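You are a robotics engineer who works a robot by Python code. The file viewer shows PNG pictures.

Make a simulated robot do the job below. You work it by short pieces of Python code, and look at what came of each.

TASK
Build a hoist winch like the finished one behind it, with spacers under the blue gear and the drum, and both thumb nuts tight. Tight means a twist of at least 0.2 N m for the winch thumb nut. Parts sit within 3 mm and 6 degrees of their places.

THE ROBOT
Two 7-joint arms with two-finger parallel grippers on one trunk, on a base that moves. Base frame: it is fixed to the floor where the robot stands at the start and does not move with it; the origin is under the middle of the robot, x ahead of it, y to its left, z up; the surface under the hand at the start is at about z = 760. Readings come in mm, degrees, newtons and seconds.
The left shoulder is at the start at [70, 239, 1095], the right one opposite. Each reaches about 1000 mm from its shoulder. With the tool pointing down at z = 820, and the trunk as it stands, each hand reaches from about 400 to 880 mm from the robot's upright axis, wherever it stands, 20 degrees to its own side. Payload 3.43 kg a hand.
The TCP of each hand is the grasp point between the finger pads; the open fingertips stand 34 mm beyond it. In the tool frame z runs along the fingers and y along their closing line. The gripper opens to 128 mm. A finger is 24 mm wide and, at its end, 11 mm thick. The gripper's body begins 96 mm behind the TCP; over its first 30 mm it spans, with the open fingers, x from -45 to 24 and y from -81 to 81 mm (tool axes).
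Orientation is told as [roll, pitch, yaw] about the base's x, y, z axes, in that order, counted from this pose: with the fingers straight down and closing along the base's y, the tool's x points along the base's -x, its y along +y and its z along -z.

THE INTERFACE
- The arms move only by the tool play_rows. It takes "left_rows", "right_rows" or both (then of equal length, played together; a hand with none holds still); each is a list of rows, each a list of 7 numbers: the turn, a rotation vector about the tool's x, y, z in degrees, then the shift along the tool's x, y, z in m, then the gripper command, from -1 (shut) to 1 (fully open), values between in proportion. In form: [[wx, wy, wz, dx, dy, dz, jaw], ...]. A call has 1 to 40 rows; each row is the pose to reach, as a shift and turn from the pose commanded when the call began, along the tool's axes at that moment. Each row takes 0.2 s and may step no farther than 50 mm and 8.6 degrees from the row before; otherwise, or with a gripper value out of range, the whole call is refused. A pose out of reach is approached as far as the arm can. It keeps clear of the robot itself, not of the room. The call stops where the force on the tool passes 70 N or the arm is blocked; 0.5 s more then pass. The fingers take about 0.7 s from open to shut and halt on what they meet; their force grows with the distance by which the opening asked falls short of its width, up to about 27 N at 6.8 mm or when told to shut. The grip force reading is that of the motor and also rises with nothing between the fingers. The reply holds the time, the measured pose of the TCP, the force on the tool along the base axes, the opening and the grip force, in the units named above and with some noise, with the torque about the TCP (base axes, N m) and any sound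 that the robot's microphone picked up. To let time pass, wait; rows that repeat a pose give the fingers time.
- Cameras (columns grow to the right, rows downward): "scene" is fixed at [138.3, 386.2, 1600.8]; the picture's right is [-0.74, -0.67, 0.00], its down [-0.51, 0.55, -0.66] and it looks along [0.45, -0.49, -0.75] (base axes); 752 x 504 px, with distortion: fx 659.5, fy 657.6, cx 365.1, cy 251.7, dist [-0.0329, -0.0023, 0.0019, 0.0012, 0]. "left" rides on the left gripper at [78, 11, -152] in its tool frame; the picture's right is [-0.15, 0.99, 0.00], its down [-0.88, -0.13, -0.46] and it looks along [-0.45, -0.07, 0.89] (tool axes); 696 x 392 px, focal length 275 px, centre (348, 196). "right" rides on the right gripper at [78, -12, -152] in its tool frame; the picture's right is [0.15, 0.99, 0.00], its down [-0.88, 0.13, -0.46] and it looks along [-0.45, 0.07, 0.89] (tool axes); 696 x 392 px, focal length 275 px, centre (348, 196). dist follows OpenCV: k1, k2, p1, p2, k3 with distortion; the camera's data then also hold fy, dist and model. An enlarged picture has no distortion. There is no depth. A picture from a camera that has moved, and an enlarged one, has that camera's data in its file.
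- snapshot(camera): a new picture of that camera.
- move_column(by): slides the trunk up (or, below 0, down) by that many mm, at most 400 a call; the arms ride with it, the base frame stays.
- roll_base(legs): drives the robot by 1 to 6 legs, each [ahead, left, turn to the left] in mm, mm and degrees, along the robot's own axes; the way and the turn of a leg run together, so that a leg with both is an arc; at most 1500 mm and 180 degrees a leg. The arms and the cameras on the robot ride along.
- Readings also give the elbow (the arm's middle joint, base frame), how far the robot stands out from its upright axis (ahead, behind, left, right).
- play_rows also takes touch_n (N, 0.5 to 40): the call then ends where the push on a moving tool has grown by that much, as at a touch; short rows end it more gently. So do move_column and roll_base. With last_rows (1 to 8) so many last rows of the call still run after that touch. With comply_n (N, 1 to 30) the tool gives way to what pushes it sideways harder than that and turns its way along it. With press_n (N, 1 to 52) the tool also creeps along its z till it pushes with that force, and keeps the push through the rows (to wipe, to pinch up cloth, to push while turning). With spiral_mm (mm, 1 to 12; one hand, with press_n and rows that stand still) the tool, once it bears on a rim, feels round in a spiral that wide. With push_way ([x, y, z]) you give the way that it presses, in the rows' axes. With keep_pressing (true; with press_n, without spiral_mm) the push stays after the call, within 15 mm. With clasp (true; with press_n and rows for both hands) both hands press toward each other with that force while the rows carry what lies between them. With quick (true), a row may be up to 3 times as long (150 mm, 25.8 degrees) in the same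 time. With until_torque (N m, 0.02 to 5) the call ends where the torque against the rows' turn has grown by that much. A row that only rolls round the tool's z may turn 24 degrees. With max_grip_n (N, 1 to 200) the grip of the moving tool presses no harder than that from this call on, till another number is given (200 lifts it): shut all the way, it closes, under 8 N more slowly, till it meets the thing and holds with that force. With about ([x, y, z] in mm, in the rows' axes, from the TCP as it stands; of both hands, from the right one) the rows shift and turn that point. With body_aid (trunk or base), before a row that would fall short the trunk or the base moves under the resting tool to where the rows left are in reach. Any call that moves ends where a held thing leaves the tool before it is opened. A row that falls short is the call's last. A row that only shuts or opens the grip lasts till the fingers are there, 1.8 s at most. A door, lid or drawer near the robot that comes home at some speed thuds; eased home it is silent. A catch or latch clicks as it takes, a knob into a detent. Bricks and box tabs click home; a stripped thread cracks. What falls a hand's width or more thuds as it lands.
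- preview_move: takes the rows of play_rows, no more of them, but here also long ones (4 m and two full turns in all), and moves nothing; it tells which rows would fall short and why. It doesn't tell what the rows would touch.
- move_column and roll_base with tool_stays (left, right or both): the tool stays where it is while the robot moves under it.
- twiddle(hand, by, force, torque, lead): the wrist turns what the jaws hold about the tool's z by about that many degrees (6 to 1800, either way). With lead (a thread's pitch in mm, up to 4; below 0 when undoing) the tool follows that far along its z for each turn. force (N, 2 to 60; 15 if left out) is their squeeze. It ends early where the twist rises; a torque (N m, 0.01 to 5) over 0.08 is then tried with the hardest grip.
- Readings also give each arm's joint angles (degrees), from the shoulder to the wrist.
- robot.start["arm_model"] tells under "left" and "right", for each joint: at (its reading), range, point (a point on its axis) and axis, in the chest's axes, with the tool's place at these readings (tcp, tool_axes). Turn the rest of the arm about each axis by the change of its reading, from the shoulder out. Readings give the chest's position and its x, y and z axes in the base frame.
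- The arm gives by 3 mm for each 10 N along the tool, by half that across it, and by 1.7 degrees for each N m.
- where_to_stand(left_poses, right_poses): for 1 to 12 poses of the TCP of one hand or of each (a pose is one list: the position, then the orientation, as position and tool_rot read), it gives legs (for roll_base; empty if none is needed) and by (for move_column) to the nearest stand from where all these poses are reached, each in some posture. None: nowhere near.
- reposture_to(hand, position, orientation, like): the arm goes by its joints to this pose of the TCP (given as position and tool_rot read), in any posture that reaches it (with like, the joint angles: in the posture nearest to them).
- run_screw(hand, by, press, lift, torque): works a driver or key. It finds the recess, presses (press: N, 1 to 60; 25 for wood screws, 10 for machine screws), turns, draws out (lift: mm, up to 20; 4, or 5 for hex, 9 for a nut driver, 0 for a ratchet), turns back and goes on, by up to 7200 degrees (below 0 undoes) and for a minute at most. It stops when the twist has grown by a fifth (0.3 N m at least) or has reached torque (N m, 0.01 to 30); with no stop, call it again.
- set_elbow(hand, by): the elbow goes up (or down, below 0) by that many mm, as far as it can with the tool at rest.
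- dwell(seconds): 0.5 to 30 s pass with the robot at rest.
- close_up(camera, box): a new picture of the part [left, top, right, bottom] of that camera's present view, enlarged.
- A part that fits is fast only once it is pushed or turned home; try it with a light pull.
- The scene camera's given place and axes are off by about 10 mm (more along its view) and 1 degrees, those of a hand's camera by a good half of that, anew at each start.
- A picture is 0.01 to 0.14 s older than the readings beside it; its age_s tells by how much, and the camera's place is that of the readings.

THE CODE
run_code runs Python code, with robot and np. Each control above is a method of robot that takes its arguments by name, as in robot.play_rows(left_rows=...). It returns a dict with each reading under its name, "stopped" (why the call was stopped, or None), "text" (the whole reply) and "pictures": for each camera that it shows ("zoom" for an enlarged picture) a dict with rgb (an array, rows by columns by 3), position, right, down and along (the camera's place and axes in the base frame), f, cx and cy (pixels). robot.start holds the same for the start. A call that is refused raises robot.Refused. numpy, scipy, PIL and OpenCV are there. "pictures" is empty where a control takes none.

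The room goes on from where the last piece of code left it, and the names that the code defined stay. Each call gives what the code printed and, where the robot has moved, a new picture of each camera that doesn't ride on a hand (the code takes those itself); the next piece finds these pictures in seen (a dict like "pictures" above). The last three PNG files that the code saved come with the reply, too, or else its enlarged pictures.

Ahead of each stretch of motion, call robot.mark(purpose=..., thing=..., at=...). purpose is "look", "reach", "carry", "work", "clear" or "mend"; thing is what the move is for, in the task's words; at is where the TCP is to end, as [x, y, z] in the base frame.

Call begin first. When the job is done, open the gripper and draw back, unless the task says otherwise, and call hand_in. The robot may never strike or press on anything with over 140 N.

Request:
begin()

```text
The code runs in /workdir/runs/start0.
time: 0.0
left_position: [689.8, 160.4, 1118.1]
left_tool_rot: [-0.1, 0.1, 0.0]
left_ft_force: [-0.7, -0.7, -0.4]
left_ft_torque: [0.02, -0.01, 0.03]
left_grip_width: 127.9
left_gripper_force: 0.0
left_joint angles: [105.1, 21.9, -73.6, 67.9, -84.6, 115.3, -130.7]
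left_elbow: [463.7, 371.2, 1209.8]
right_position: [536.0, -303.2, 1081.3]
right_tool_rot: [0.0, 0.1, -0.1]
right_ft_force: [0.2, -0.4, -0.6]
right_ft_torque: [0.01, 0.0, 0.02]
right_grip_width: 128.2
right_gripper_force: 0.0
right_joint angles: [102.1, 50.5, -70.1, 106.3, 106.8, -115.2, 61.0]
right_elbow: [357.1, -552.3, 1167.5]
trunk travel left (down, up): [-575.0, 365.0]
robot x, y, heading: [-3.0, -0.7, 0.1]
stands out: [748.0, 299.0, 453.0, 633.0]
chest position: [4.8, -2.0, 1094.3]
chest axes: [[1.0, 0.0, -0.0045], [0.0, 1.0, 0.0008], [0.0045, -0.0008, 1.0]]
at 0 s; pictures: scene
```

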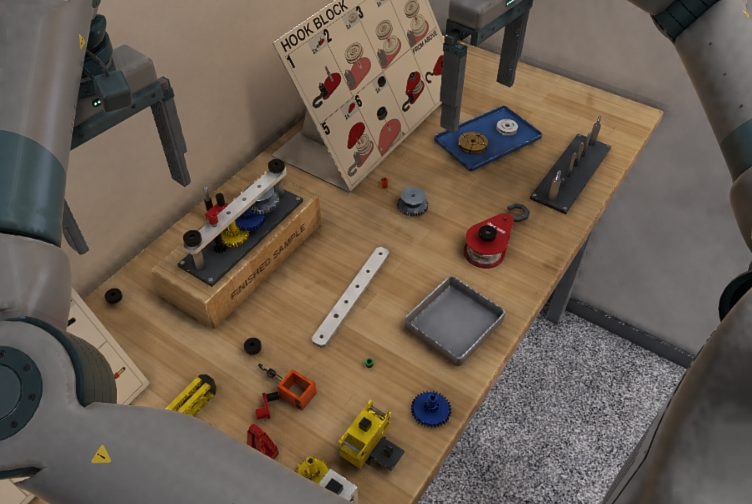

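```python
import numpy as np, cv2, os
from PIL import Image
print(robot.start.keys())
def save(p,name):
    Image.fromarray(np.asarray(p['rgb']).astype(np.uint8)).save(name)
L=robot.snapshot(camera='left'); R=robot.snapshot(camera='right')
print(L['text'])
for k,p in L['pictures'].items(): print(k,{a:b for a,b in p.items() if a!='rgb'})
save(L['pictures']['left'],'l0.png'); save(R['pictures']['right'],'r0.png')
z=robot.close_up(camera='scene',box=[140,140,340,340]); save(z['pictures']['zoom'],'z0.png')
print(z['text'])
print(robot.start['arm_model'])
```

```text
dict_keys(['stopped', 'text', 'time', 'left_position', 'left_tool_rot', 'left_ft_force', 'left_ft_torque', 'left_grip_width', 'left_gripper_force', 'left_joint angles', 'left_elbow', 'right_position', 'right_tool_rot', 'right_ft_force', 'right_ft_torque', 'right_grip_width', 'right_gripper_force', 'right_joint angles', 'right_elbow', 'trunk travel left (down, up)', 'robot x, y, heading', 'stands out', 'chest position', 'chest axes', 'pictures', 'arm_model'])
taken
left {'position': array([ 612.8,  173.2, 1271.4]), 'right': array([ 0.1458,  0.9893, -0.    ]), 'down': array([ 0.8802, -0.1296,  0.4565]), 'along': array([ 0.4516, -0.0666, -0.8898]), 'f': 275.3, 'cx': 348.0, 'cy': 196.0, 'age_s': 0.036}
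2.50 times; it has an f, cx and cy of its own
{'left': {'at': [105.11, 21.87, -73.64, 67.93, -84.64, 115.29, -130.69], 'range': [[-66.0, 170.0], [-23.0, 147.0], [-147.0, 147.0], [2.0, 144.0], [-164.0, 164.0], [-115.0, 115.0], [-172.0, 172.0]], 'point': [[65.1, 164.1, 0.5], [65.1, 240.3, 0.5], [180.1, 288.2, 32.0], [457.3, 370.9, 117.7], [544.2, 319.3, 167.2], [678.4, 162.5, 266.2], [678.8, 162.4, 211.2]], 'axis': [[0.0, -1.0, 0.0008], [-0.265, 0.0007, 0.9642], [-0.8949, -0.3726, -0.2457], [0.3555, -0.2621, -0.8972], [-0.5864, 0.685, -0.4324], [0.7579, 0.6523, 0.0056], [-0.008, 0.0007, 1.0]], 'slides': [False, False, False, False, False, False, False], 'tcp': [680.3, 162.3, 30.2], 'tool_axes': [[-1.0, -0.0005, -0.008], [-0.0005, 1.0, -0.0007], [0.008, -0.0007, -1.0]]}, 'right': {'at': [102.07, 50.47, -70.12, 106.34, 106.77, -115.2, 60.96], 'range': [[-66.0, 170.0], [-23.0, 147.0], [-147.0, 147.0], [2.0, 144.0], [-164.0, 164.0], [-115.0, 115.0], [-172.0, 172.0]], 'point': [[65.1, -162.5, 0.8], [65.1, -238.6, 0.8], [145.0, -337.7, 18.4], [352.2, -549.4, 75.2], [424.4, -482.8, 130.1], [524.1, -301.6, 228.2], [524.5, -301.7, 173.2]], 'axis': [[0.0, -1.0, 0.0008], [0.2135, -0.0007, -0.9769], [0.6218, -0.7712, 0.1365], [-0.457, -0.2157, 0.8629], [0.4355, 0.7917, 0.4285], [0.8745, -0.485, 0.0075], [0.008, -0.001, -1.0]], 'slides': [False, False, False, False, False, False, False], 'tcp': [526.0, -301.9, -7.8], 'tool_axes': [[-1.0, -0.0004, -0.008], [-0.0004, 1.0, -0.001], [0.008, -0.001, -1.0]]}}
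at 0 s; pictures: l0.png, r0.png, z0.png
```

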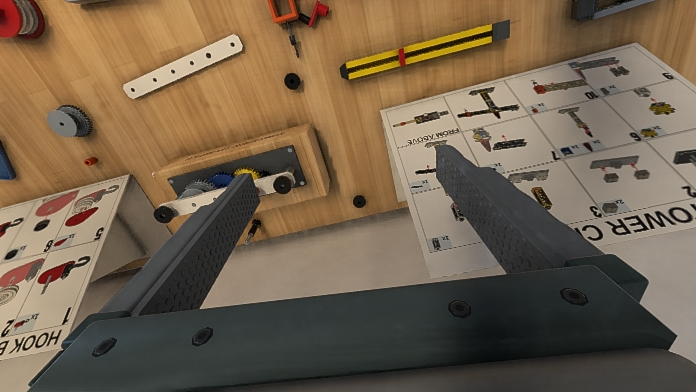

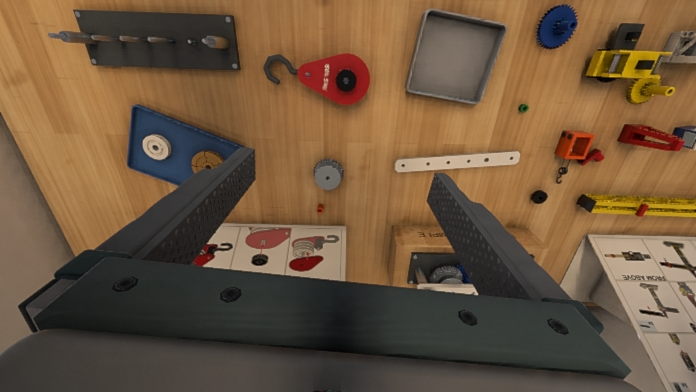

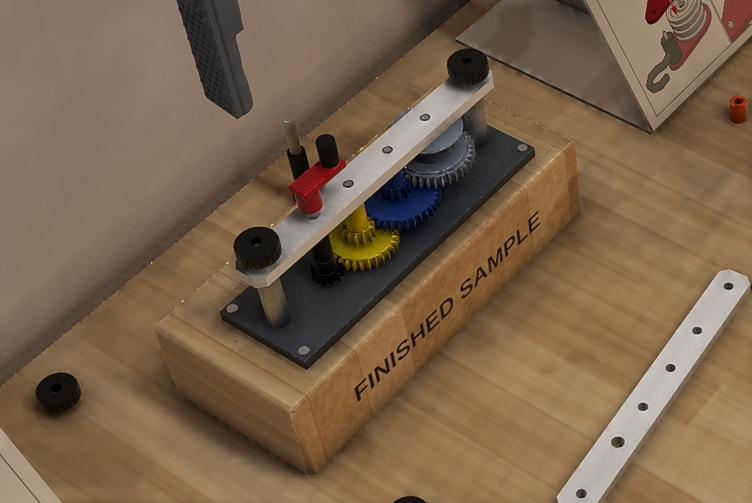

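```python
def cu(cam,box,name):
    z=robot.close_up(camera=cam,box=box); p=z['pictures']['zoom']; save(p,name); return p
z1=cu('scene',[170,150,320,300],'z1.png')
z2=cu('scene',[500,100,640,230],'z2.png')
z3=cu('scene',[230,330,470,504],'z3.png')
print({a:b for a,b in z1.items() if a!='rgb'}, z1['rgb'].shape)
print({a:b for a,b in robot.start['pictures']['scene'].items() if a!='rgb'})
```

```text
{'position': array([ 138.3,  386.2, 1600.8]), 'right': array([-0.7381, -0.6747,  0.    ]), 'down': array([-0.5065,  0.5541, -0.6606]), 'along': array([ 0.4457, -0.4876, -0.7508]), 'f': 2197.3, 'cx': 777.9, 'cy': 341.9, 'age_s': 0.016} (503, 752, 3)
{'position': array([ 138.3,  386.2, 1600.8]), 'right': array([-0.7381, -0.6747,  0.    ]), 'down': array([-0.5065,  0.5541, -0.6606]), 'along': array([ 0.4457, -0.4876, -0.7508]), 'f': 659.5, 'cx': 365.1, 'cy': 251.7, 'fy': 657.6, 'dist': array([-0.0329, -0.0023,  0.0019,  0.0012,  0.    ]), 'model': 'radial', 'age_s': 0.016}
at 0 s; pictures: z1.png, z2.png, z3.png
```

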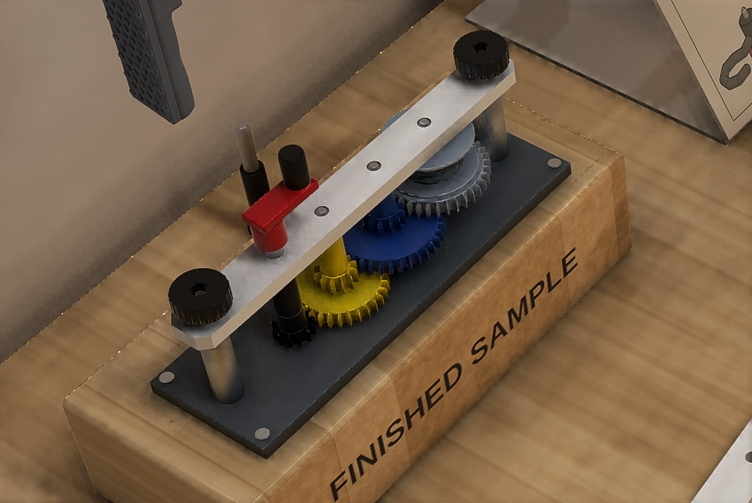

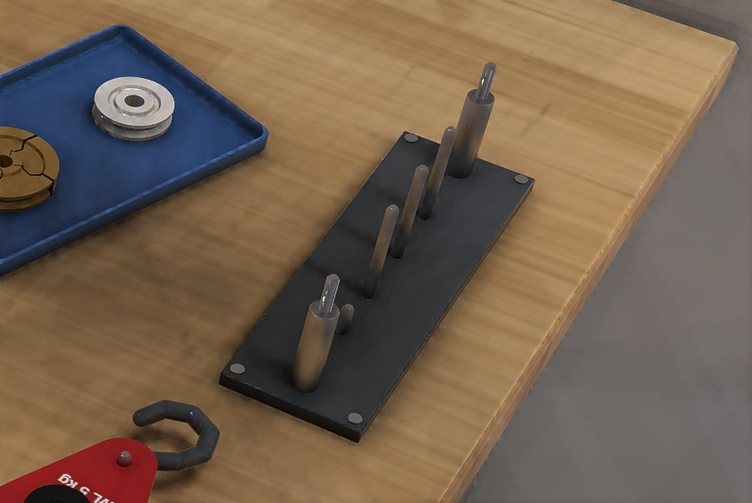

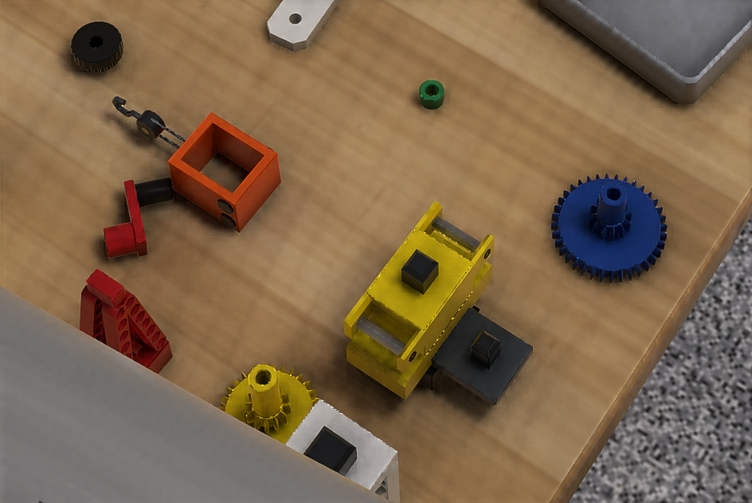

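```python
a=cu('left',[140,120,340,250],'z1.png')
b=cu('right',[30,0,260,130],'z2.png')
c=cu('right',[490,0,696,220],'z3.png')
print(a['rgb'].shape)
```

```text
(392, 696, 3)
at 0 s; pictures: z1.png, z2.png, z3.png
```

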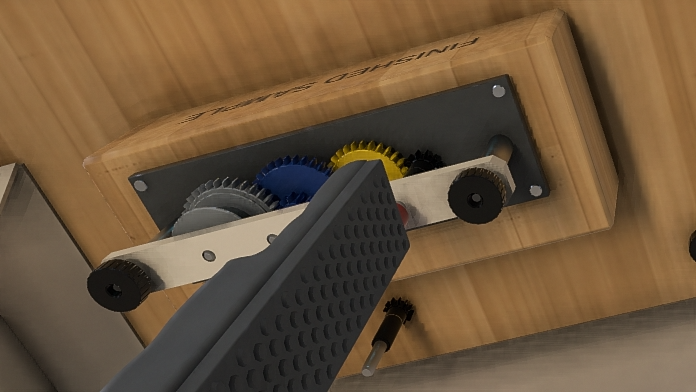

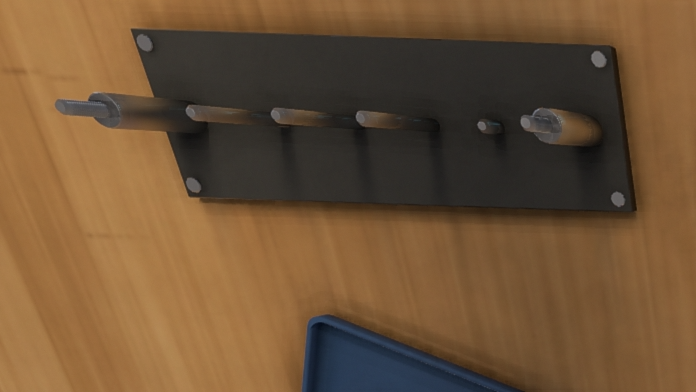

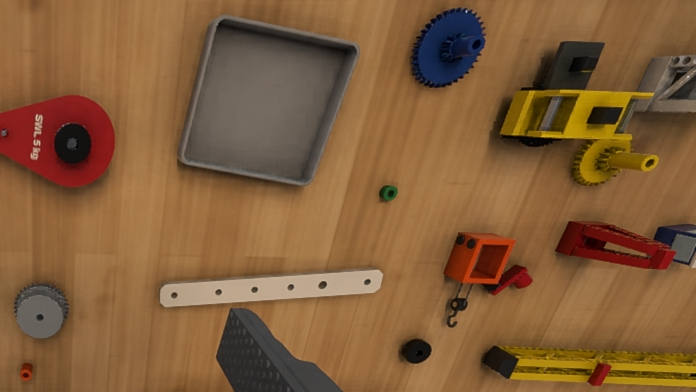

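```python
a=cu('scene',[360,160,445,225],'z1.png')
b=cu('scene',[180,170,280,270],'z2.png')
c=cu('scene',[235,355,325,430],'z3.png')
```

```text
at 0 s; pictures: z1.png, z2.png, z3.png
```

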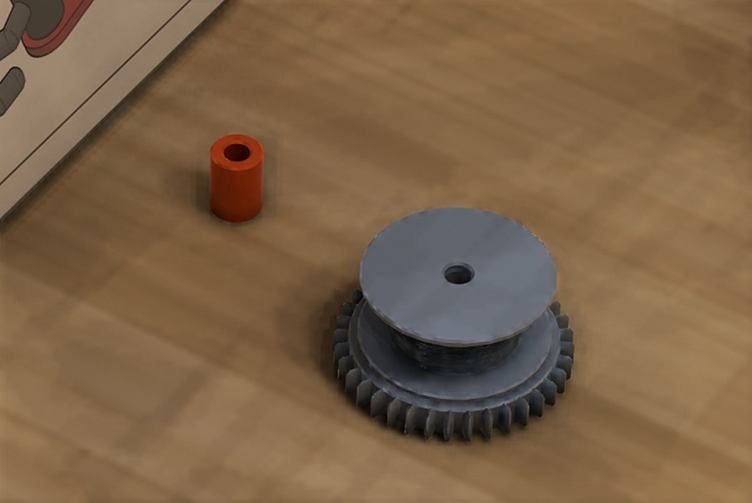

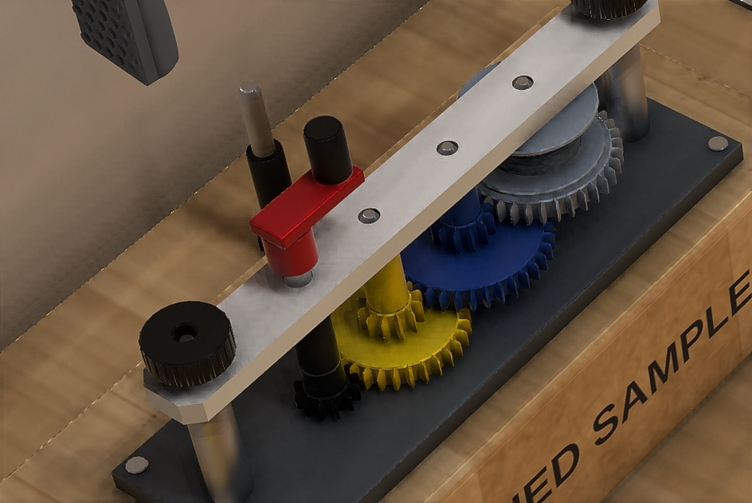

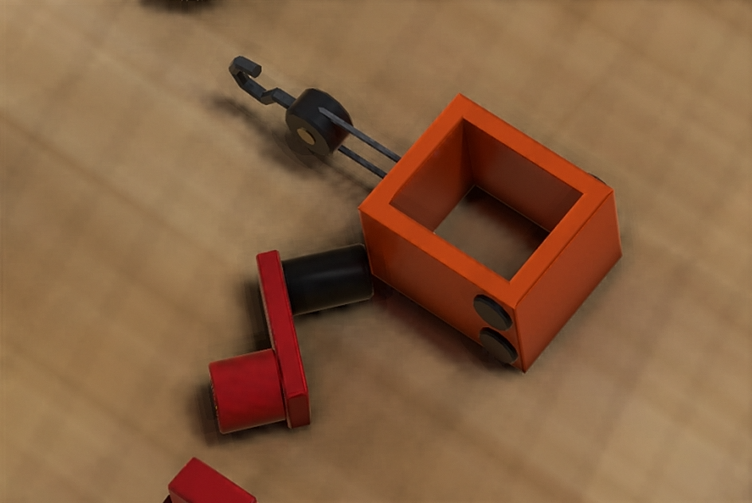

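```python
from scipy.spatial.transform import Rotation as Rot
def ray(p,u,v):
    if 'dist' in p and p.get('dist') is not None and np.any(p['dist']):
        K=np.array([[p['f'],0,p['cx']],[0,p.get('fy',p['f']),p['cy']],[0,0,1]])
        x,y=cv2.undistortPoints(np.array([[[u,v]]],float),K,np.array(p['dist'],float))[0,0]
    else:
        x=(u-p['cx'])/p['f']; y=(v-p['cy'])/p.get('fy',p['f'])
    d=x*np.array(p['right'])+y*np.array(p['down'])+np.array(p['along'])
    return np.array(p['position'],float), d/np.linalg.norm(d)
def onz(p,u,v,z):
    o,d=ray(p,u,v); return o+d*(z-o[2])/d[2]
def proj(p,X):
    X=np.array(X,float)-p['position']; c=np.array([X@p['right'],X@p['down'],X@p['along']])
    x,y=c[0]/c[2],c[1]/c[2]
    if 'dist' in p and np.any(p['dist']):
        k1,k2,p1,p2,k3=p['dist']; r2=x*x+y*y; f=1+k1*r2+k2*r2*r2
        x,y=x*f+2*p1*x*y+p2*(r2+2*x*x), y*f+p1*(r2+2*y*y)+2*p2*x*y
    return np.array([p['f']*x+p['cx'],p.get('fy',p['f'])*y+p['cy']])
def tri(obs):
    A=np.zeros((3,3));b=np.zeros(3);rs=[]
    for p,u,v in obs:
        o,d=ray(p,u,v); M=np.eye(3)-np.outer(d,d); A+=M;b+=M@o; rs.append((o,M))
    X=np.linalg.solve(A,b); return X,[round(float(np.linalg.norm(M@(X-o))),1) for o,M in rs]
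np.set_printoptions(precision=2,suppress=True,linewidth=160)
S0=robot.start['pictures']['scene']; L0=L['pictures']['left']; R0=R['pictures']['right']
pts={'green':((368.7,360.5),(523.8,107.5),None),'orange':((384,179.5),(320.5,210),(88,163)),'drumtop':((412,195),(328,175.5),(62,123)),
 'nut1':((252.3,343.5),(540,197.5),(292,82)),'bluetop':((434,396.5),(574,25),None),'yellowtop':((313,461),(670,91),None),
 'brA':((321.5,339),(513,158),(235,45)),'brB':((382,253),(404,165.5),(133,90))}
for k,(s,r,l) in pts.items():
    o=[(S0,*s),(R0,*r)]
    print(k,*tri(o), 'RL' , tri([(R0,*r),(L0,*l)]) if l else '', onz(R0,*r,770))
for k,s in {'base c1':(531,193.5),'c2':(566,211),'c3':(610,147),'c4':(577,134),'nut2':(113,294),'crank':(265,410)}.items(): print(k,onz(S0,*s,766))
print('pinion',onz(L0,255,222,765),'nut2',onz(L0,359.5,202,770))
```

```text
green [492.05  -8.95 750.32] [0.1, 0.1] RL  [490.54 -21.48 770.  ]
orange [ 744.23 -330.19  745.2 ] [0.1, 0.1] RL (array([ 718.7 , -328.97,  789.75]), [0.4, 0.4]) [ 729.82 -329.44  770.  ]
drumtop [ 665.01 -322.57  757.5 ] [3.8, 3.8] RL (array([ 643.84, -322.78,  798.27]), [0.2, 0.2]) [ 655.66 -323.18  770.  ]
nut1 [644.61  90.79 755.49] [3.1, 3.1] RL (array([639.41,  74.82, 776.28]), [0.3, 0.3]) [642.16  80.12 770.  ]
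bluetop [373.35 -10.23 785.08] [1.2, 1.2] RL  [371.65   0.56 770.  ]
yellowtop [430.59 170.52 792.04] [3.9, 3.9] RL  [432.98 197.03 770.  ]
brA [577.06  10.4  747.39] [3.5, 3.5] RL (array([573.77,  -3.43, 770.8 ]), [1.0, 1.0]) [574.91  -3.18 770.  ]
brB [ 622.72 -185.14  747.92] [1.4, 1.4] RL (array([ 613.03, -192.6 ,  778.12]), [0.8, 0.8]) [ 616.64 -190.63  770.  ]
base c1 [ 505.8  -466.35  766.  ]
c2 [ 434.56 -470.27  766.  ]
c3 [ 463.94 -685.91  766.  ]
c4 [ 533.07 -677.35  766.  ]
nut2 [871.71 183.76 766.  ]
crank [538.18 155.66 766.  ]
pinion [903.16 -73.84 765.  ] nut2 [884.56 157.19 770.  ]
at 0 s; pictures: none, as the robot has not moved
```

```python
import time
def mosaic(cam,n=3):
    base=robot.snapshot(camera=cam)['pictures'][cam]
    H,W=base['rgb'].shape[:2]
    f=base['f']*n; cx=(base['cx']+.5)*n-.5; cy=(base['cy']+.5)*n-.5
    out=np.zeros((H*n,W*n,3),np.float32); wt=np.zeros((H*n,W*n,1),np.float32)
    m=n+1
    for i in range(m):
        for j in range(m):
            l=(W-W/n)*i/(m-1); t=(H-H/n)*j/(m-1)
            z=robot.close_up(camera=cam,box=[l,t,l+W/n,t+H/n])['pictures']['zoom']
            s=f/z['f']; M=np.array([[s,0,cx-s*z['cx']],[0,s,cy-s*z['cy']]])
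            h,w=z['rgb'].shape[:2]
            ww=np.outer(np.minimum(np.arange(h)+1,h-np.arange(h)),np.minimum(np.arange(w)+1,w-np.arange(w))).astype(np.float32)**2
            a=cv2.warpAffine(z['rgb'].astype(np.float32),M,(W*n,H*n),flags=cv2.INTER_LINEAR,borderMode=cv2.BORDER_REPLICATE); b=cv2.warpAffine(ww,M,(W*n,H*n))[...,None]
            out+=a*b; wt+=b
    return dict(rgb=(out/np.maximum(wt,1e-6)).clip(0,255).astype(np.uint8),position=base['position'],right=base['right'],down=base['down'],along=base['along'],f=f,cx=cx,cy=cy,cam=cam)
t=time.time()
MS=mosaic('scene');ML=mosaic('left');MR=mosaic('right')
print(time.time()-t)
save(MS,'ms.png');save(ML,'ml.png');save(MR,'mr.png')
```

```text
37.680601835250854
at 0 s; pictures: none, as the robot has not moved
```

View /workdir/runs/start0/ms.png

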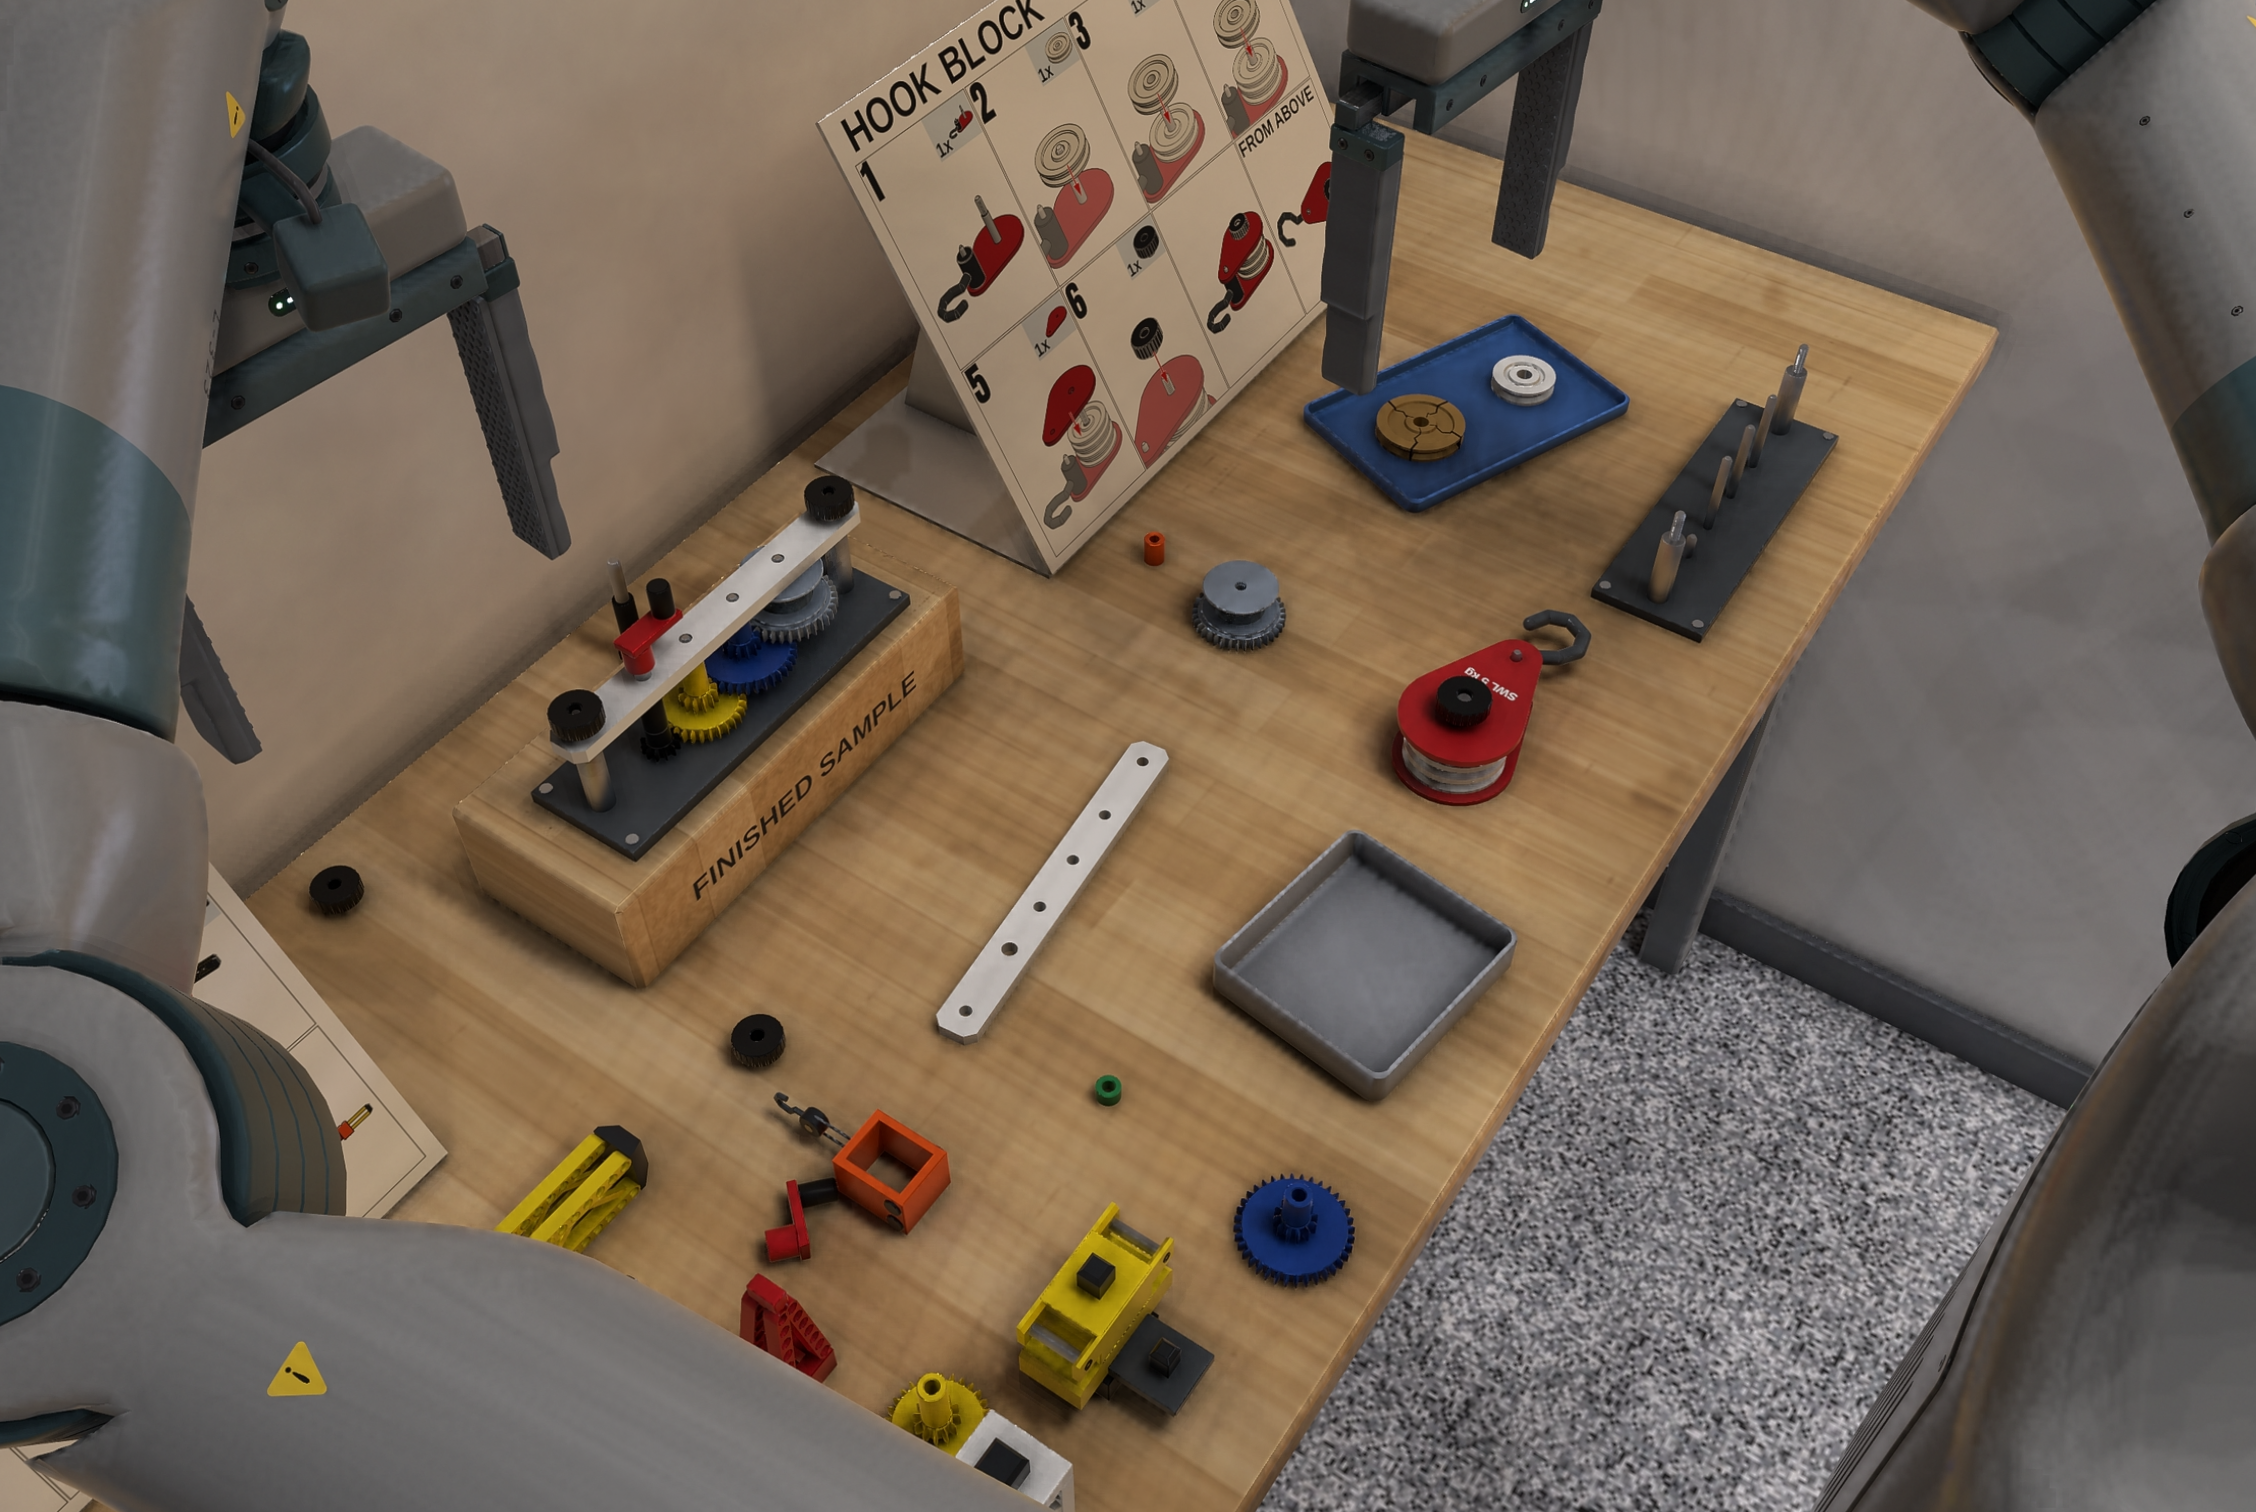

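View /workdir/runs/start0/mr.png

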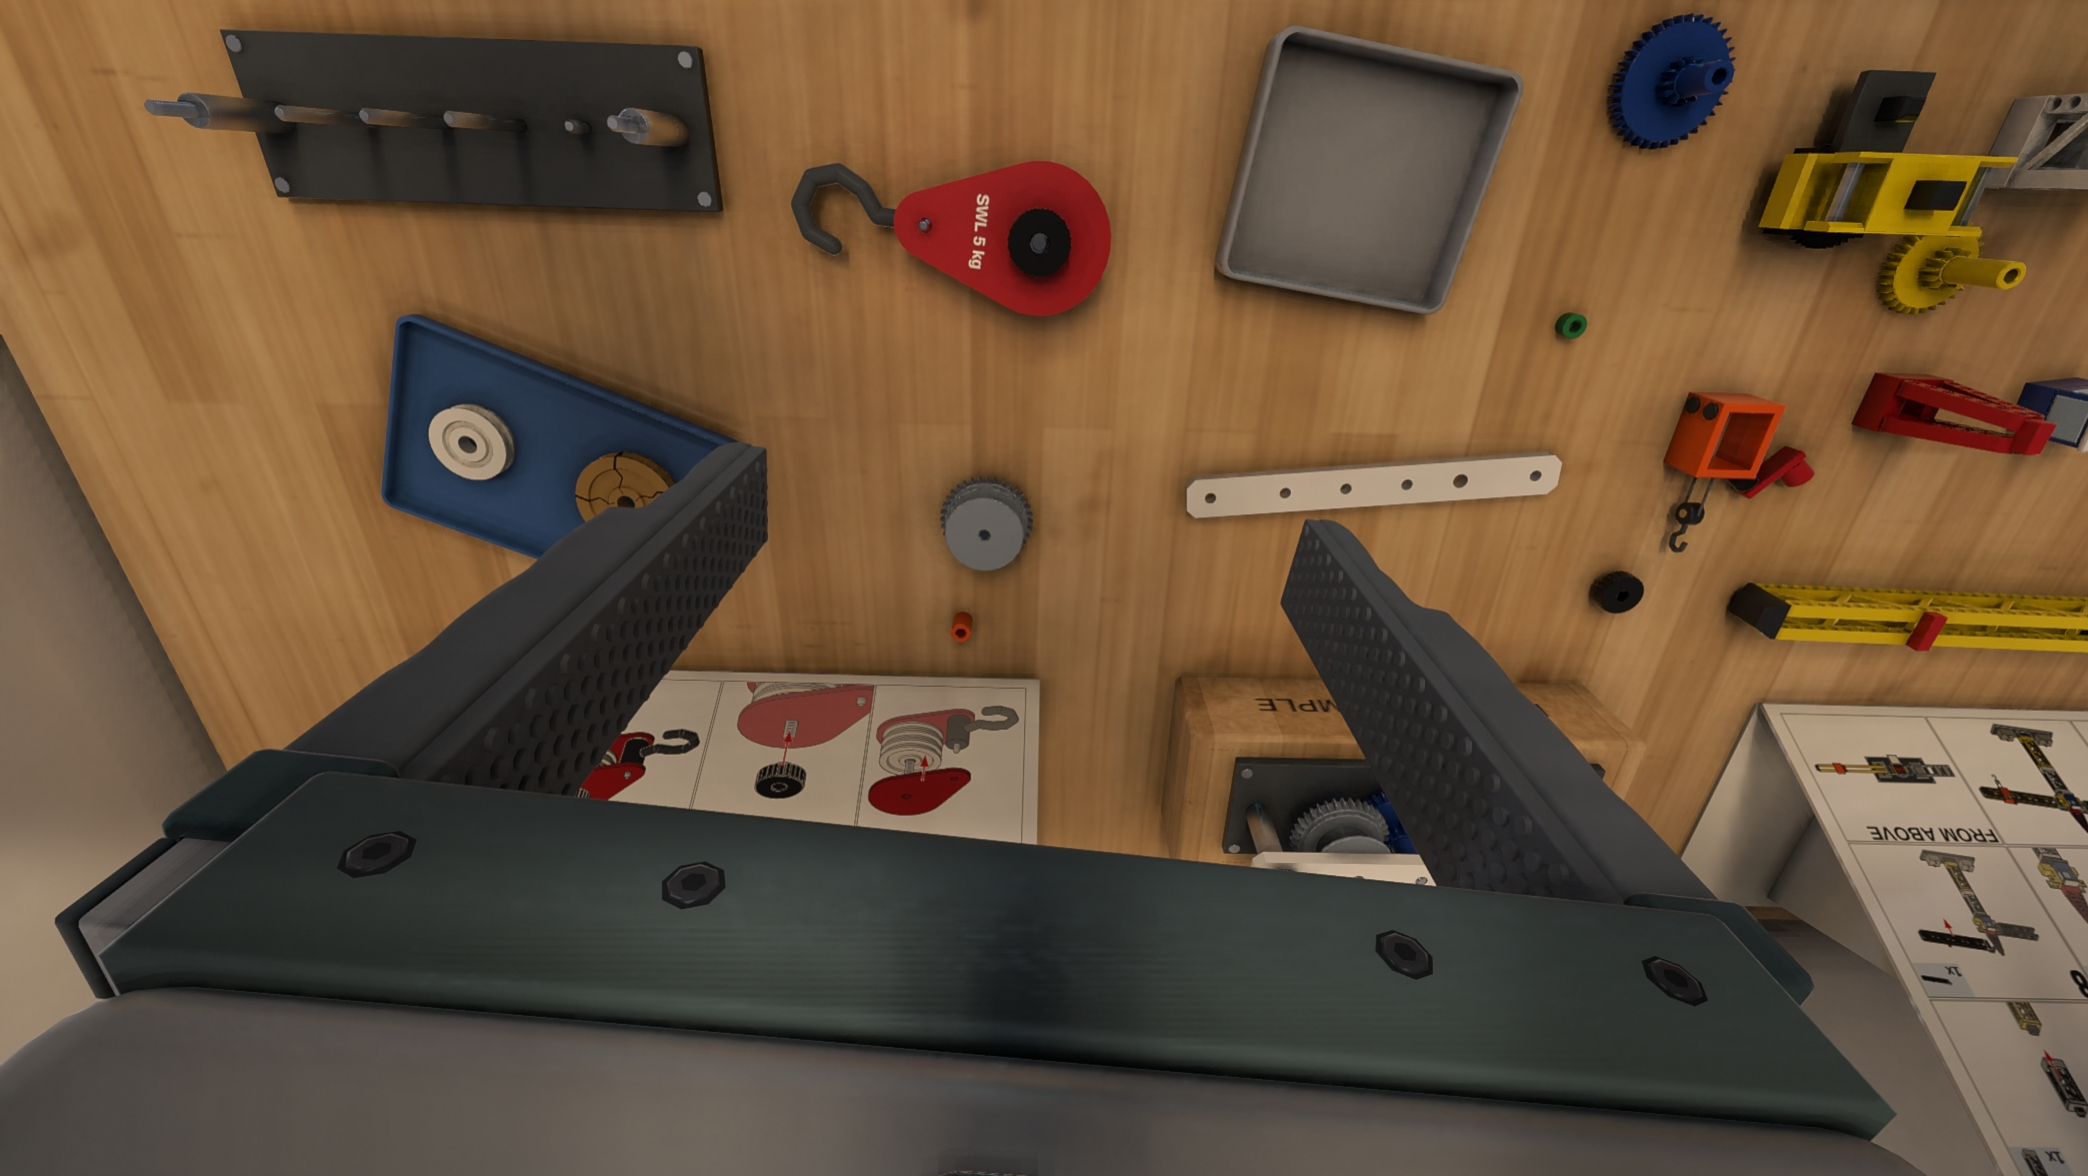

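View /workdir/runs/start0/ml.png

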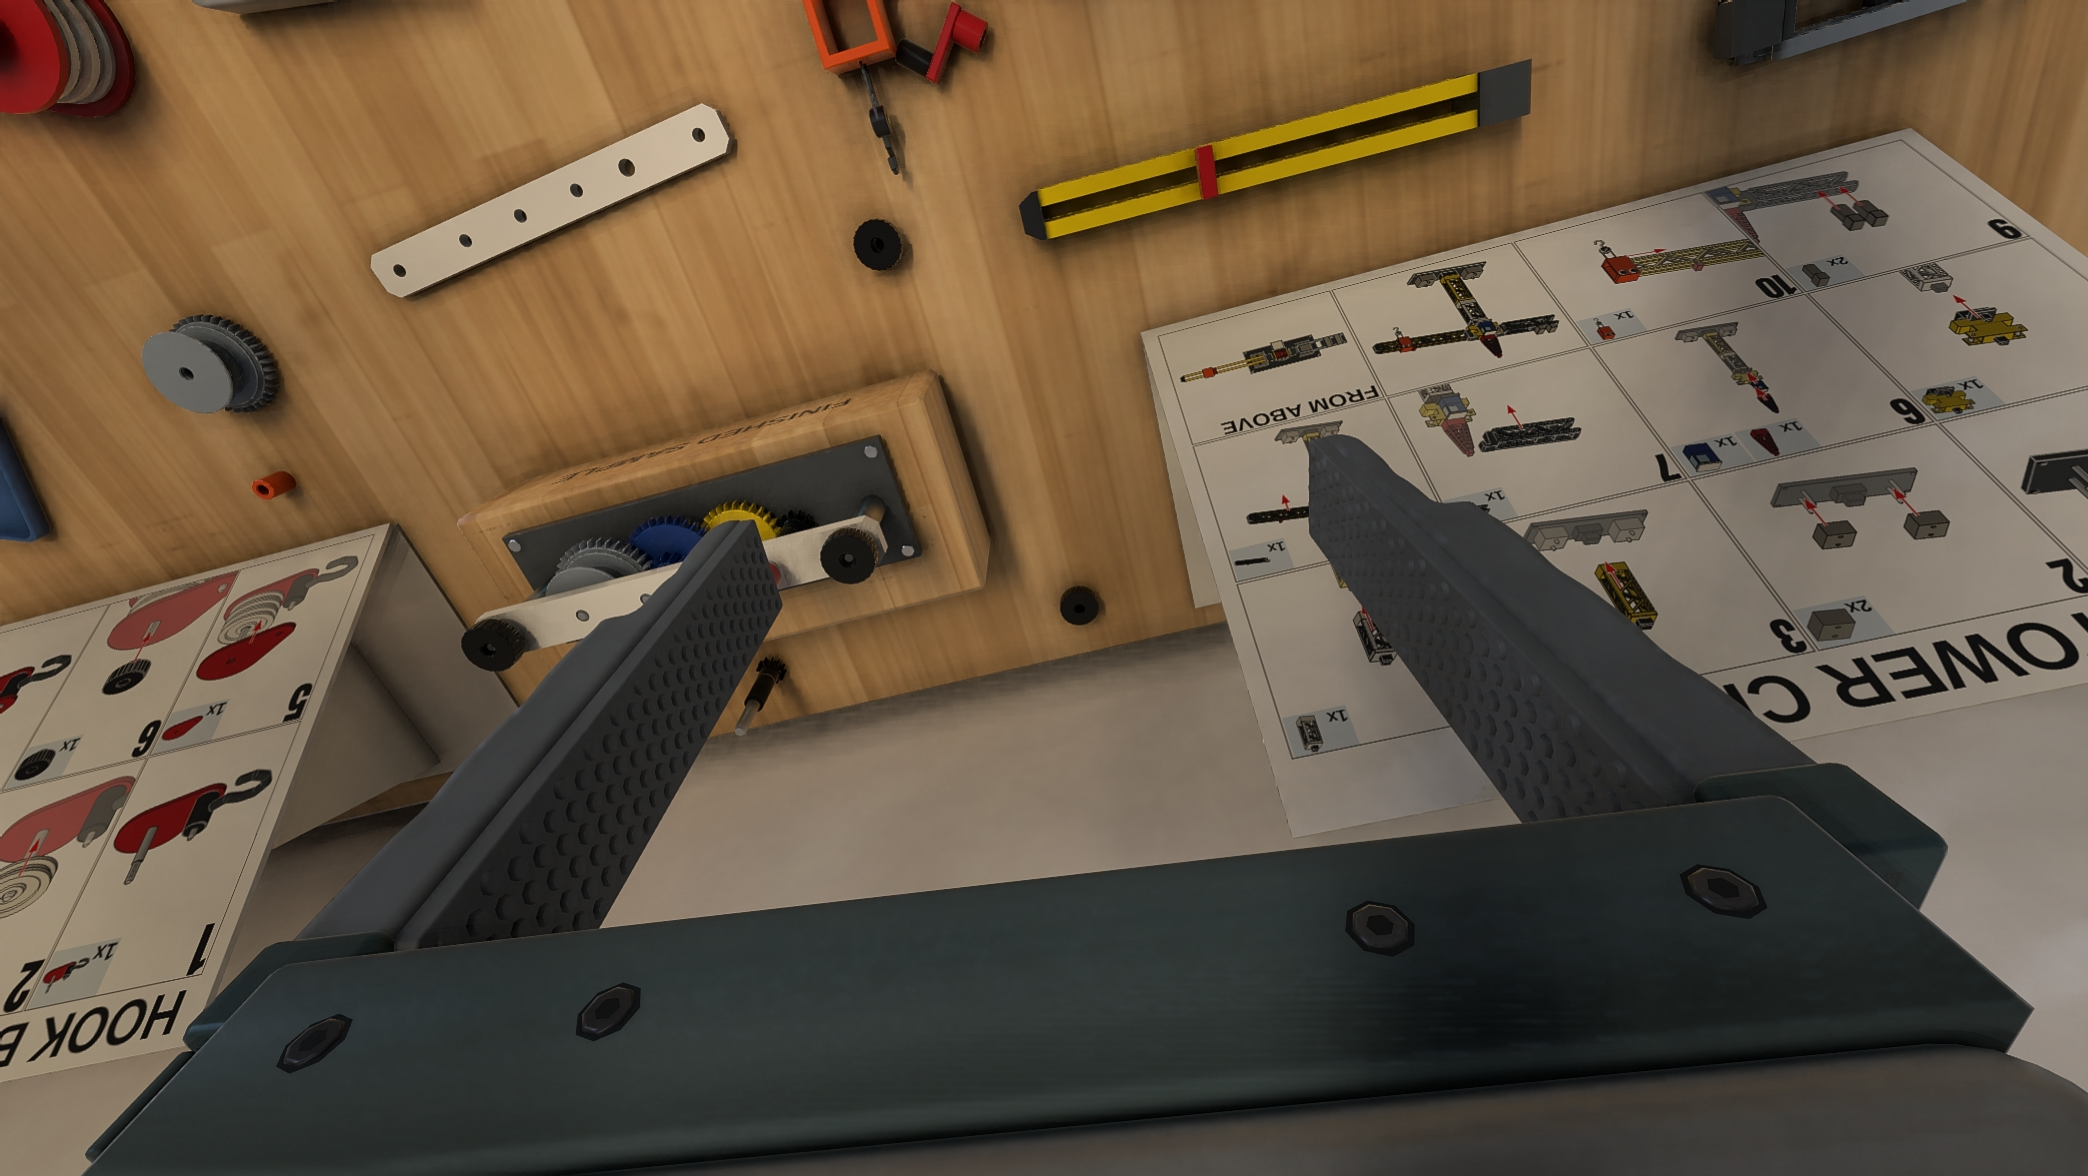

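```python
from scipy.optimize import least_squares
D0=np.diag([-1.,1,-1])
def Rtool(rpy): return Rot.from_euler('xyz',rpy,degrees=True).as_matrix()@D0
def rpy_of(Rm): return Rot.from_matrix(Rm@D0).as_euler('xyz',degrees=True)
def camR(p): return np.array([p['right'],p['down'],p['along']],float).T
for h,p in (('left',ML),('right',MR)):
    Rt=Rtool(robot.start[h+'_tool_rot']); t=np.array(robot.start[h+'_position'])
    print(h,Rt.T@(p['position']-t),'\n',np.array2string((Rt.T@camR(p)).T,precision=4))
    for X in ([12,-64,34],[-12,-64,34],[12,64,34],[-12,64,34]): print(X,proj(p,t+Rt@X))
OBS={}
def ob(name,**kw):
    OBS.setdefault(name,{}).update(kw)
for i,(s,r,l) in enumerate(zip([(965,1011),(1009,948.5),(1039,906.5),(1072.5,860),(1104.5,814.5),(1142.5,762)],[(1535.5,476),(1460,481),(1406.5,484.5),(1345.5,489),(1285,493),(1210.5,498)],[(698,134.5),(626.5,167),(576,190),(520,215.5),(465.5,240.5),(399.5,270)])): ob('br%d'%i,S=s,R=r,L=l)
ob('drum',S=(1240.5,586),R=(984,535),L=(186,373));ob('orange',S=(1154.5,539.5),R=(960.5,632.5),L=(262.5,489))
ob('green',S=(1108,1085.5),R=(1575,325.5));ob('nut1',S=(757,1035),R=(1623,596),L=(877.5,243.5));ob('nut2',S=(335,884),L=(1079,607))
for i,(s,r) in enumerate(zip([(1605,585),(1697.5,624),(1827,437),(1742,404)],[(704,199),(685,59.5),(233.5,43),(282,185)])): ob('sc%d'%i,S=s,R=r)
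ob('postA',S=(1679,514),R=(613,123));ob('postB',S=(1803,347),R=(150,106))
ob('pinY',S=(1727,459),R=(449,118));ob('pinB',S=(1749,427),R=(365,115));ob('pinD',S=(1772,397),R=(280,112));ob('stub',S=(1692,538),R=(570,126))
ob('ss0',S=(545.5,789),L=(907.5,551));ob('ss1',S=(631.5,839),L=(870.5,452));ob('ss2',S=(895.5,595),L=(514,546),R=(1247,773))
ob('snA',S=(574,710),L=(848,559));ob('snB',S=(828,492),L=(487,650));ob('pinion',S=(614,563),L=(739,733))
ob('sbD',S=(777.5,558),L=(582,615))
ob('po1',S=(1052,574),R=(1039,679),L=(389,523));ob('po2',S=(446,1155),R=(1761,703),L=(1142,332))
ob('blue',S=(1298,1195),R=(1719,75));ob('yellow',S=(932,1385),R=(2012,274));ob('hb1',S=(1517,655),R=(924,225));ob('hb2',S=(1464,695),R=(1039,242));ob('wp',S=(1524,374),R=(467,444))
```

```text
left [  77.27   12.53 -153.19] 
 [[-0.1458  0.9893 -0.002 ]
 [-0.8794 -0.1304 -0.4578]
 [-0.4532 -0.065   0.8891]]
[12, -64, 34] [771.46 513.72]
[-12, -64, 34] [799.14 599.86]
[12, 64, 34] [1302.47  438.91]
[-12, 64, 34] [1302.91  532.58]
right [  78.25  -12.44 -152.96] 
 [[ 0.1469  0.9891 -0.    ]
 [-0.8807  0.1308 -0.4551]
 [-0.4502  0.067   0.8904]]
[12, -64, 34] [784.85 445.53]
[-12, -64, 34] [784.35 538.86]
[12, 64, 34] [1315.07  520.31]
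[-12, 64, 34] [1287.6   606.06]
at 0 s; pictures: none, as the robot has not moved
```

```python
for i in range(4):
    r=robot.snapshot(camera='right'); p=r['pictures']['right']; print(list(r.keys()),p['position'],np.array2string(p['along'],precision=4))
r=robot.preview_move(right_rows=[[0,0,0,0,0,0.01,1]]); print(r)
def corr(p,c):
    q=dict(p); Rc=camR(p); q['position']=np.array(p['position'])+Rc@c[:3]; Rn=Rc@Rot.from_rotvec(np.radians(c[3:6])).as_matrix()
    q['right'],q['down'],q['along']=Rn.T; return q
names=list(OBS); P={'S':MS,'L':ML,'R':MR}
X0=np.array([tri([(P[k],*uv) for k,uv in OBS[n].items()])[0] for n in names])
FT={'R':[((12,-64,34),(766,449)),((-12,-64,34),(767,540)),((12,64,34),(1305,520)),((-12,64,34),(1281,600))],
    'L':[((12,-64,34),(754,521)),((-12,-64,34),(782,604)),((12,64,34),(1309,440)),((-12,64,34),(1310,532))]}
TP={'R':(np.array(robot.start['right_position']),Rtool(robot.start['right_tool_rot'])),'L':(np.array(robot.start['left_position']),Rtool(robot.start['left_tool_rot']))}
def res(x):
    C={k:corr(P[k],x[6*i:6*i+6]) for i,k in enumerate('SLR')}; X=x[18:].reshape(-1,3); r=[]
    for n,Xi in zip(names,X):
        for k,uv in OBS[n].items(): r+=list((proj(C[k],Xi)-uv)/(1.5 if n in('po1','po2','pinion','nut1','nut2','snA','snB') else .8))
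    r+=list(x[0:3]/8)+list(x[3:6]/.8)
    for i in (1,2): r+=list(x[6*i:6*i+3]/4)+list(x[6*i+3:6*i+6]/.5)
    d=dict(zip(names,X))
    for grp in (['br%d'%i for i in range(6)],['sc%d'%i for i in range(4)],['ss0','ss1','ss2'],['pinY','pinB','pinD'],['postA','postB'],['nut1','nut2'],['po1','po2']):
        z=np.array([d[g][2] for g in grp]); r+=list((z-z.mean())/.4)
    return np.array(r)
sol=least_squares(res,np.r_[np.zeros(18),X0.ravel()],loss='soft_l1')
x=sol.x; print(x[:18].reshape(3,6),sol.cost)
PT=dict(zip(names,x[18:].reshape(-1,3))); C0={k:corr(P[k],x[6*i:6*i+6]) for i,k in enumerate('SLR')}
for n in names: print(n,PT[n],[np.round(proj(C0[k],PT[n])-uv,1) for k,uv in OBS[n].items()])
for k in 'RL':
    for X,uv in FT[k]: print(k,X,proj(C0[k],TP[k][0]+TP[k][1]@X)-uv)
```

```text
['stopped', 'text', 'taken', 'pictures'] [ 458.  -315.5 1234.4] [ 0.4488  0.0662 -0.8912]
['stopped', 'text', 'taken', 'pictures'] [ 458.  -315.5 1234.4] [ 0.4488  0.0662 -0.8912]
['stopped', 'text', 'taken', 'pictures'] [ 458.  -315.5 1234.4] [ 0.4488  0.0662 -0.8912]
['stopped', 'text', 'taken', 'pictures'] [ 458.  -315.5 1234.4] [ 0.4488  0.0662 -0.8912]
{'stopped': None, 'text': 'every row is in reach', 'every row is in reach': '', 'pictures': {}}
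[[ 4.6  -6.63 -2.98  0.36  0.24  1.47]
 [ 0.39 -1.63  2.65 -0.14  0.76  0.05]
 [ 0.51  1.32 -0.82  0.37  0.29  0.28]] 11.573112957500971
br0 [574.62   0.09 767.91] [array([-0.1, -0.3]), array([-0.2, -0.4]), array([ 0.4, -0.1])]
br1 [584.11 -43.17 767.86] [array([-0.1,  0.3]), array([ 0. , -0.2]), array([-0.2,  0.3])]
br2 [590.83 -74.07 767.81] [array([ 0.1, -0.1]), array([ 0.1, -0. ]), array([0.1, 0. ])]
br3 [ 598.55 -109.41  767.77] [array([-0.1, -0.3]), array([ 0.1, -0.3]), array([0., 0.])]
br4 [ 606.31 -144.72  767.8 ] [array([-0.2,  0.2]), array([-0., -0.]), array([-0.2,  0. ])]
br5 [ 615.61 -188.25  767.75] [array([-0.2, -0.2]), array([ 0.1, -0.2]), array([-0.1, -0. ])]
drum [ 650.23 -320.17  787.92] [array([0.1, 0.2]), array([0.1, 0.1]), array([-0.1,  0.2])]
orange [ 723.72 -327.68  777.44] [array([ 0.2, -0. ]), array([0.1, 0.1]), array([ 0.1, -0. ])]
green [489.63 -13.63 768.54] [array([0.3, 0.1]), array([0.1, 0.3])]
nut1 [639.93  82.27 775.55] [array([-0.3, -0. ]), array([ 0.5, -0.7]), array([-0.5,  0.5])]
nut2 [883.14 164.76 775.6 ] [array([0.5, 0.7]), array([0.1, 1. ])]
sc0 [ 493.88 -482.9   767.22] [array([-0.4,  0.1]), array([-0.2, -0.2])]
sc1 [ 433.76 -489.48  767.19] [array([-0.4,  0. ]), array([-0.1, -0.2])]
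sc2 [ 457.78 -700.24  767.13] [array([ 0.3, -0.5]), array([ 0.2, -0. ])]
sc3 [ 517.8  -693.75  767.2 ] [array([-1.3,  0.2]), array([-0.3, -0.3])]
postA [ 464.96 -496.33  832.45] [array([ 0.5, -0.2]), array([0.2, 0.2])]
postB [ 486.42 -687.48  832.53] [array([0.4, 0.1]), array([0. , 0.2])]
pinY [ 473.23 -571.06  822.07] [array([-0.2, -0.3]), array([ 0.1, -0.2])]
pinB [ 477.46 -606.67  822.19] [array([0.5, 0.3]), array([0. , 0.3])]
pinD [ 481.43 -642.59  822.14] [array([0.1, 0. ]), array([0. , 0.1])]
stub [ 469.86 -540.34  780.4 ] [array([-0.4,  0. ]), array([-0.1, -0.2])]
ss0 [796.92  73.73 839.15] [array([-0. , -0.5]), array([ 0.2, -0.3])]
ss1 [736.94  66.62 839.21] [array([ 0. , -0.1]), array([ 0.1, -0. ])]
ss2 [ 761.34 -144.97  839.29] [array([-0.5,  0.2]), array([-0.2, -0.5]), array([-0.5,  0.2])]
snA [767.47  60.43 908.01] [array([-0.1,  0.1]), array([-0.1, -0. ])]
snB [ 790.13 -131.65  908.28] [array([ 0.2, -0.6]), array([ 0.4, -0.3])]
pinion [913.66 -65.74 828.81] [array([ 0.2, -0.3]), array([ 0.4, -0.1])]
sbD [784.51 -86.77 894.32] [array([-0.2,  0.4]), array([-0.3,  0.2])]
po1 [ 759.96 -272.47  765.14] [array([0.7, 0.5]), array([-0.6,  0.8]), array([ 0.6, -0.3])]
po2 [709.64 224.06 765.03] [array([ 0. , -0.4]), array([0.4, 0.1]), array([ 0. , -0.1])]
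blue [373.8  -13.28 795.96] [array([0.2, 0.1]), array([0.1, 0.2])]
yellow [433.21 164.53 806.98] [array([0.1, 0.1]), array([0. , 0.1])]
hb1 [ 487.62 -366.7   800.23] [array([-0.9, -0.1]), array([-0.1, -0.5])]
hb2 [ 486.77 -310.67  812.49] [array([0.4, 0.1]), array([0.1, 0.3])]
wp [ 641.07 -618.08  775.64] [array([0.4, 0.1]), array([0.1, 0.3])]
R (12, -64, 34) [12.8  -1.92]
R (-12, -64, 34) [11.62  0.31]
R (12, 64, 34) [ 1.83 -0.59]
R (-12, 64, 34) [-0.71  5.05]
L (12, -64, 34) [-0.24 -3.67]
L (-12, -64, 34) [0.46 0.65]
L (12, 64, 34) [-16.67   2.16]
L (-12, 64, 34) [-17.32   4.46]
at 0 s; pictures: scene
```

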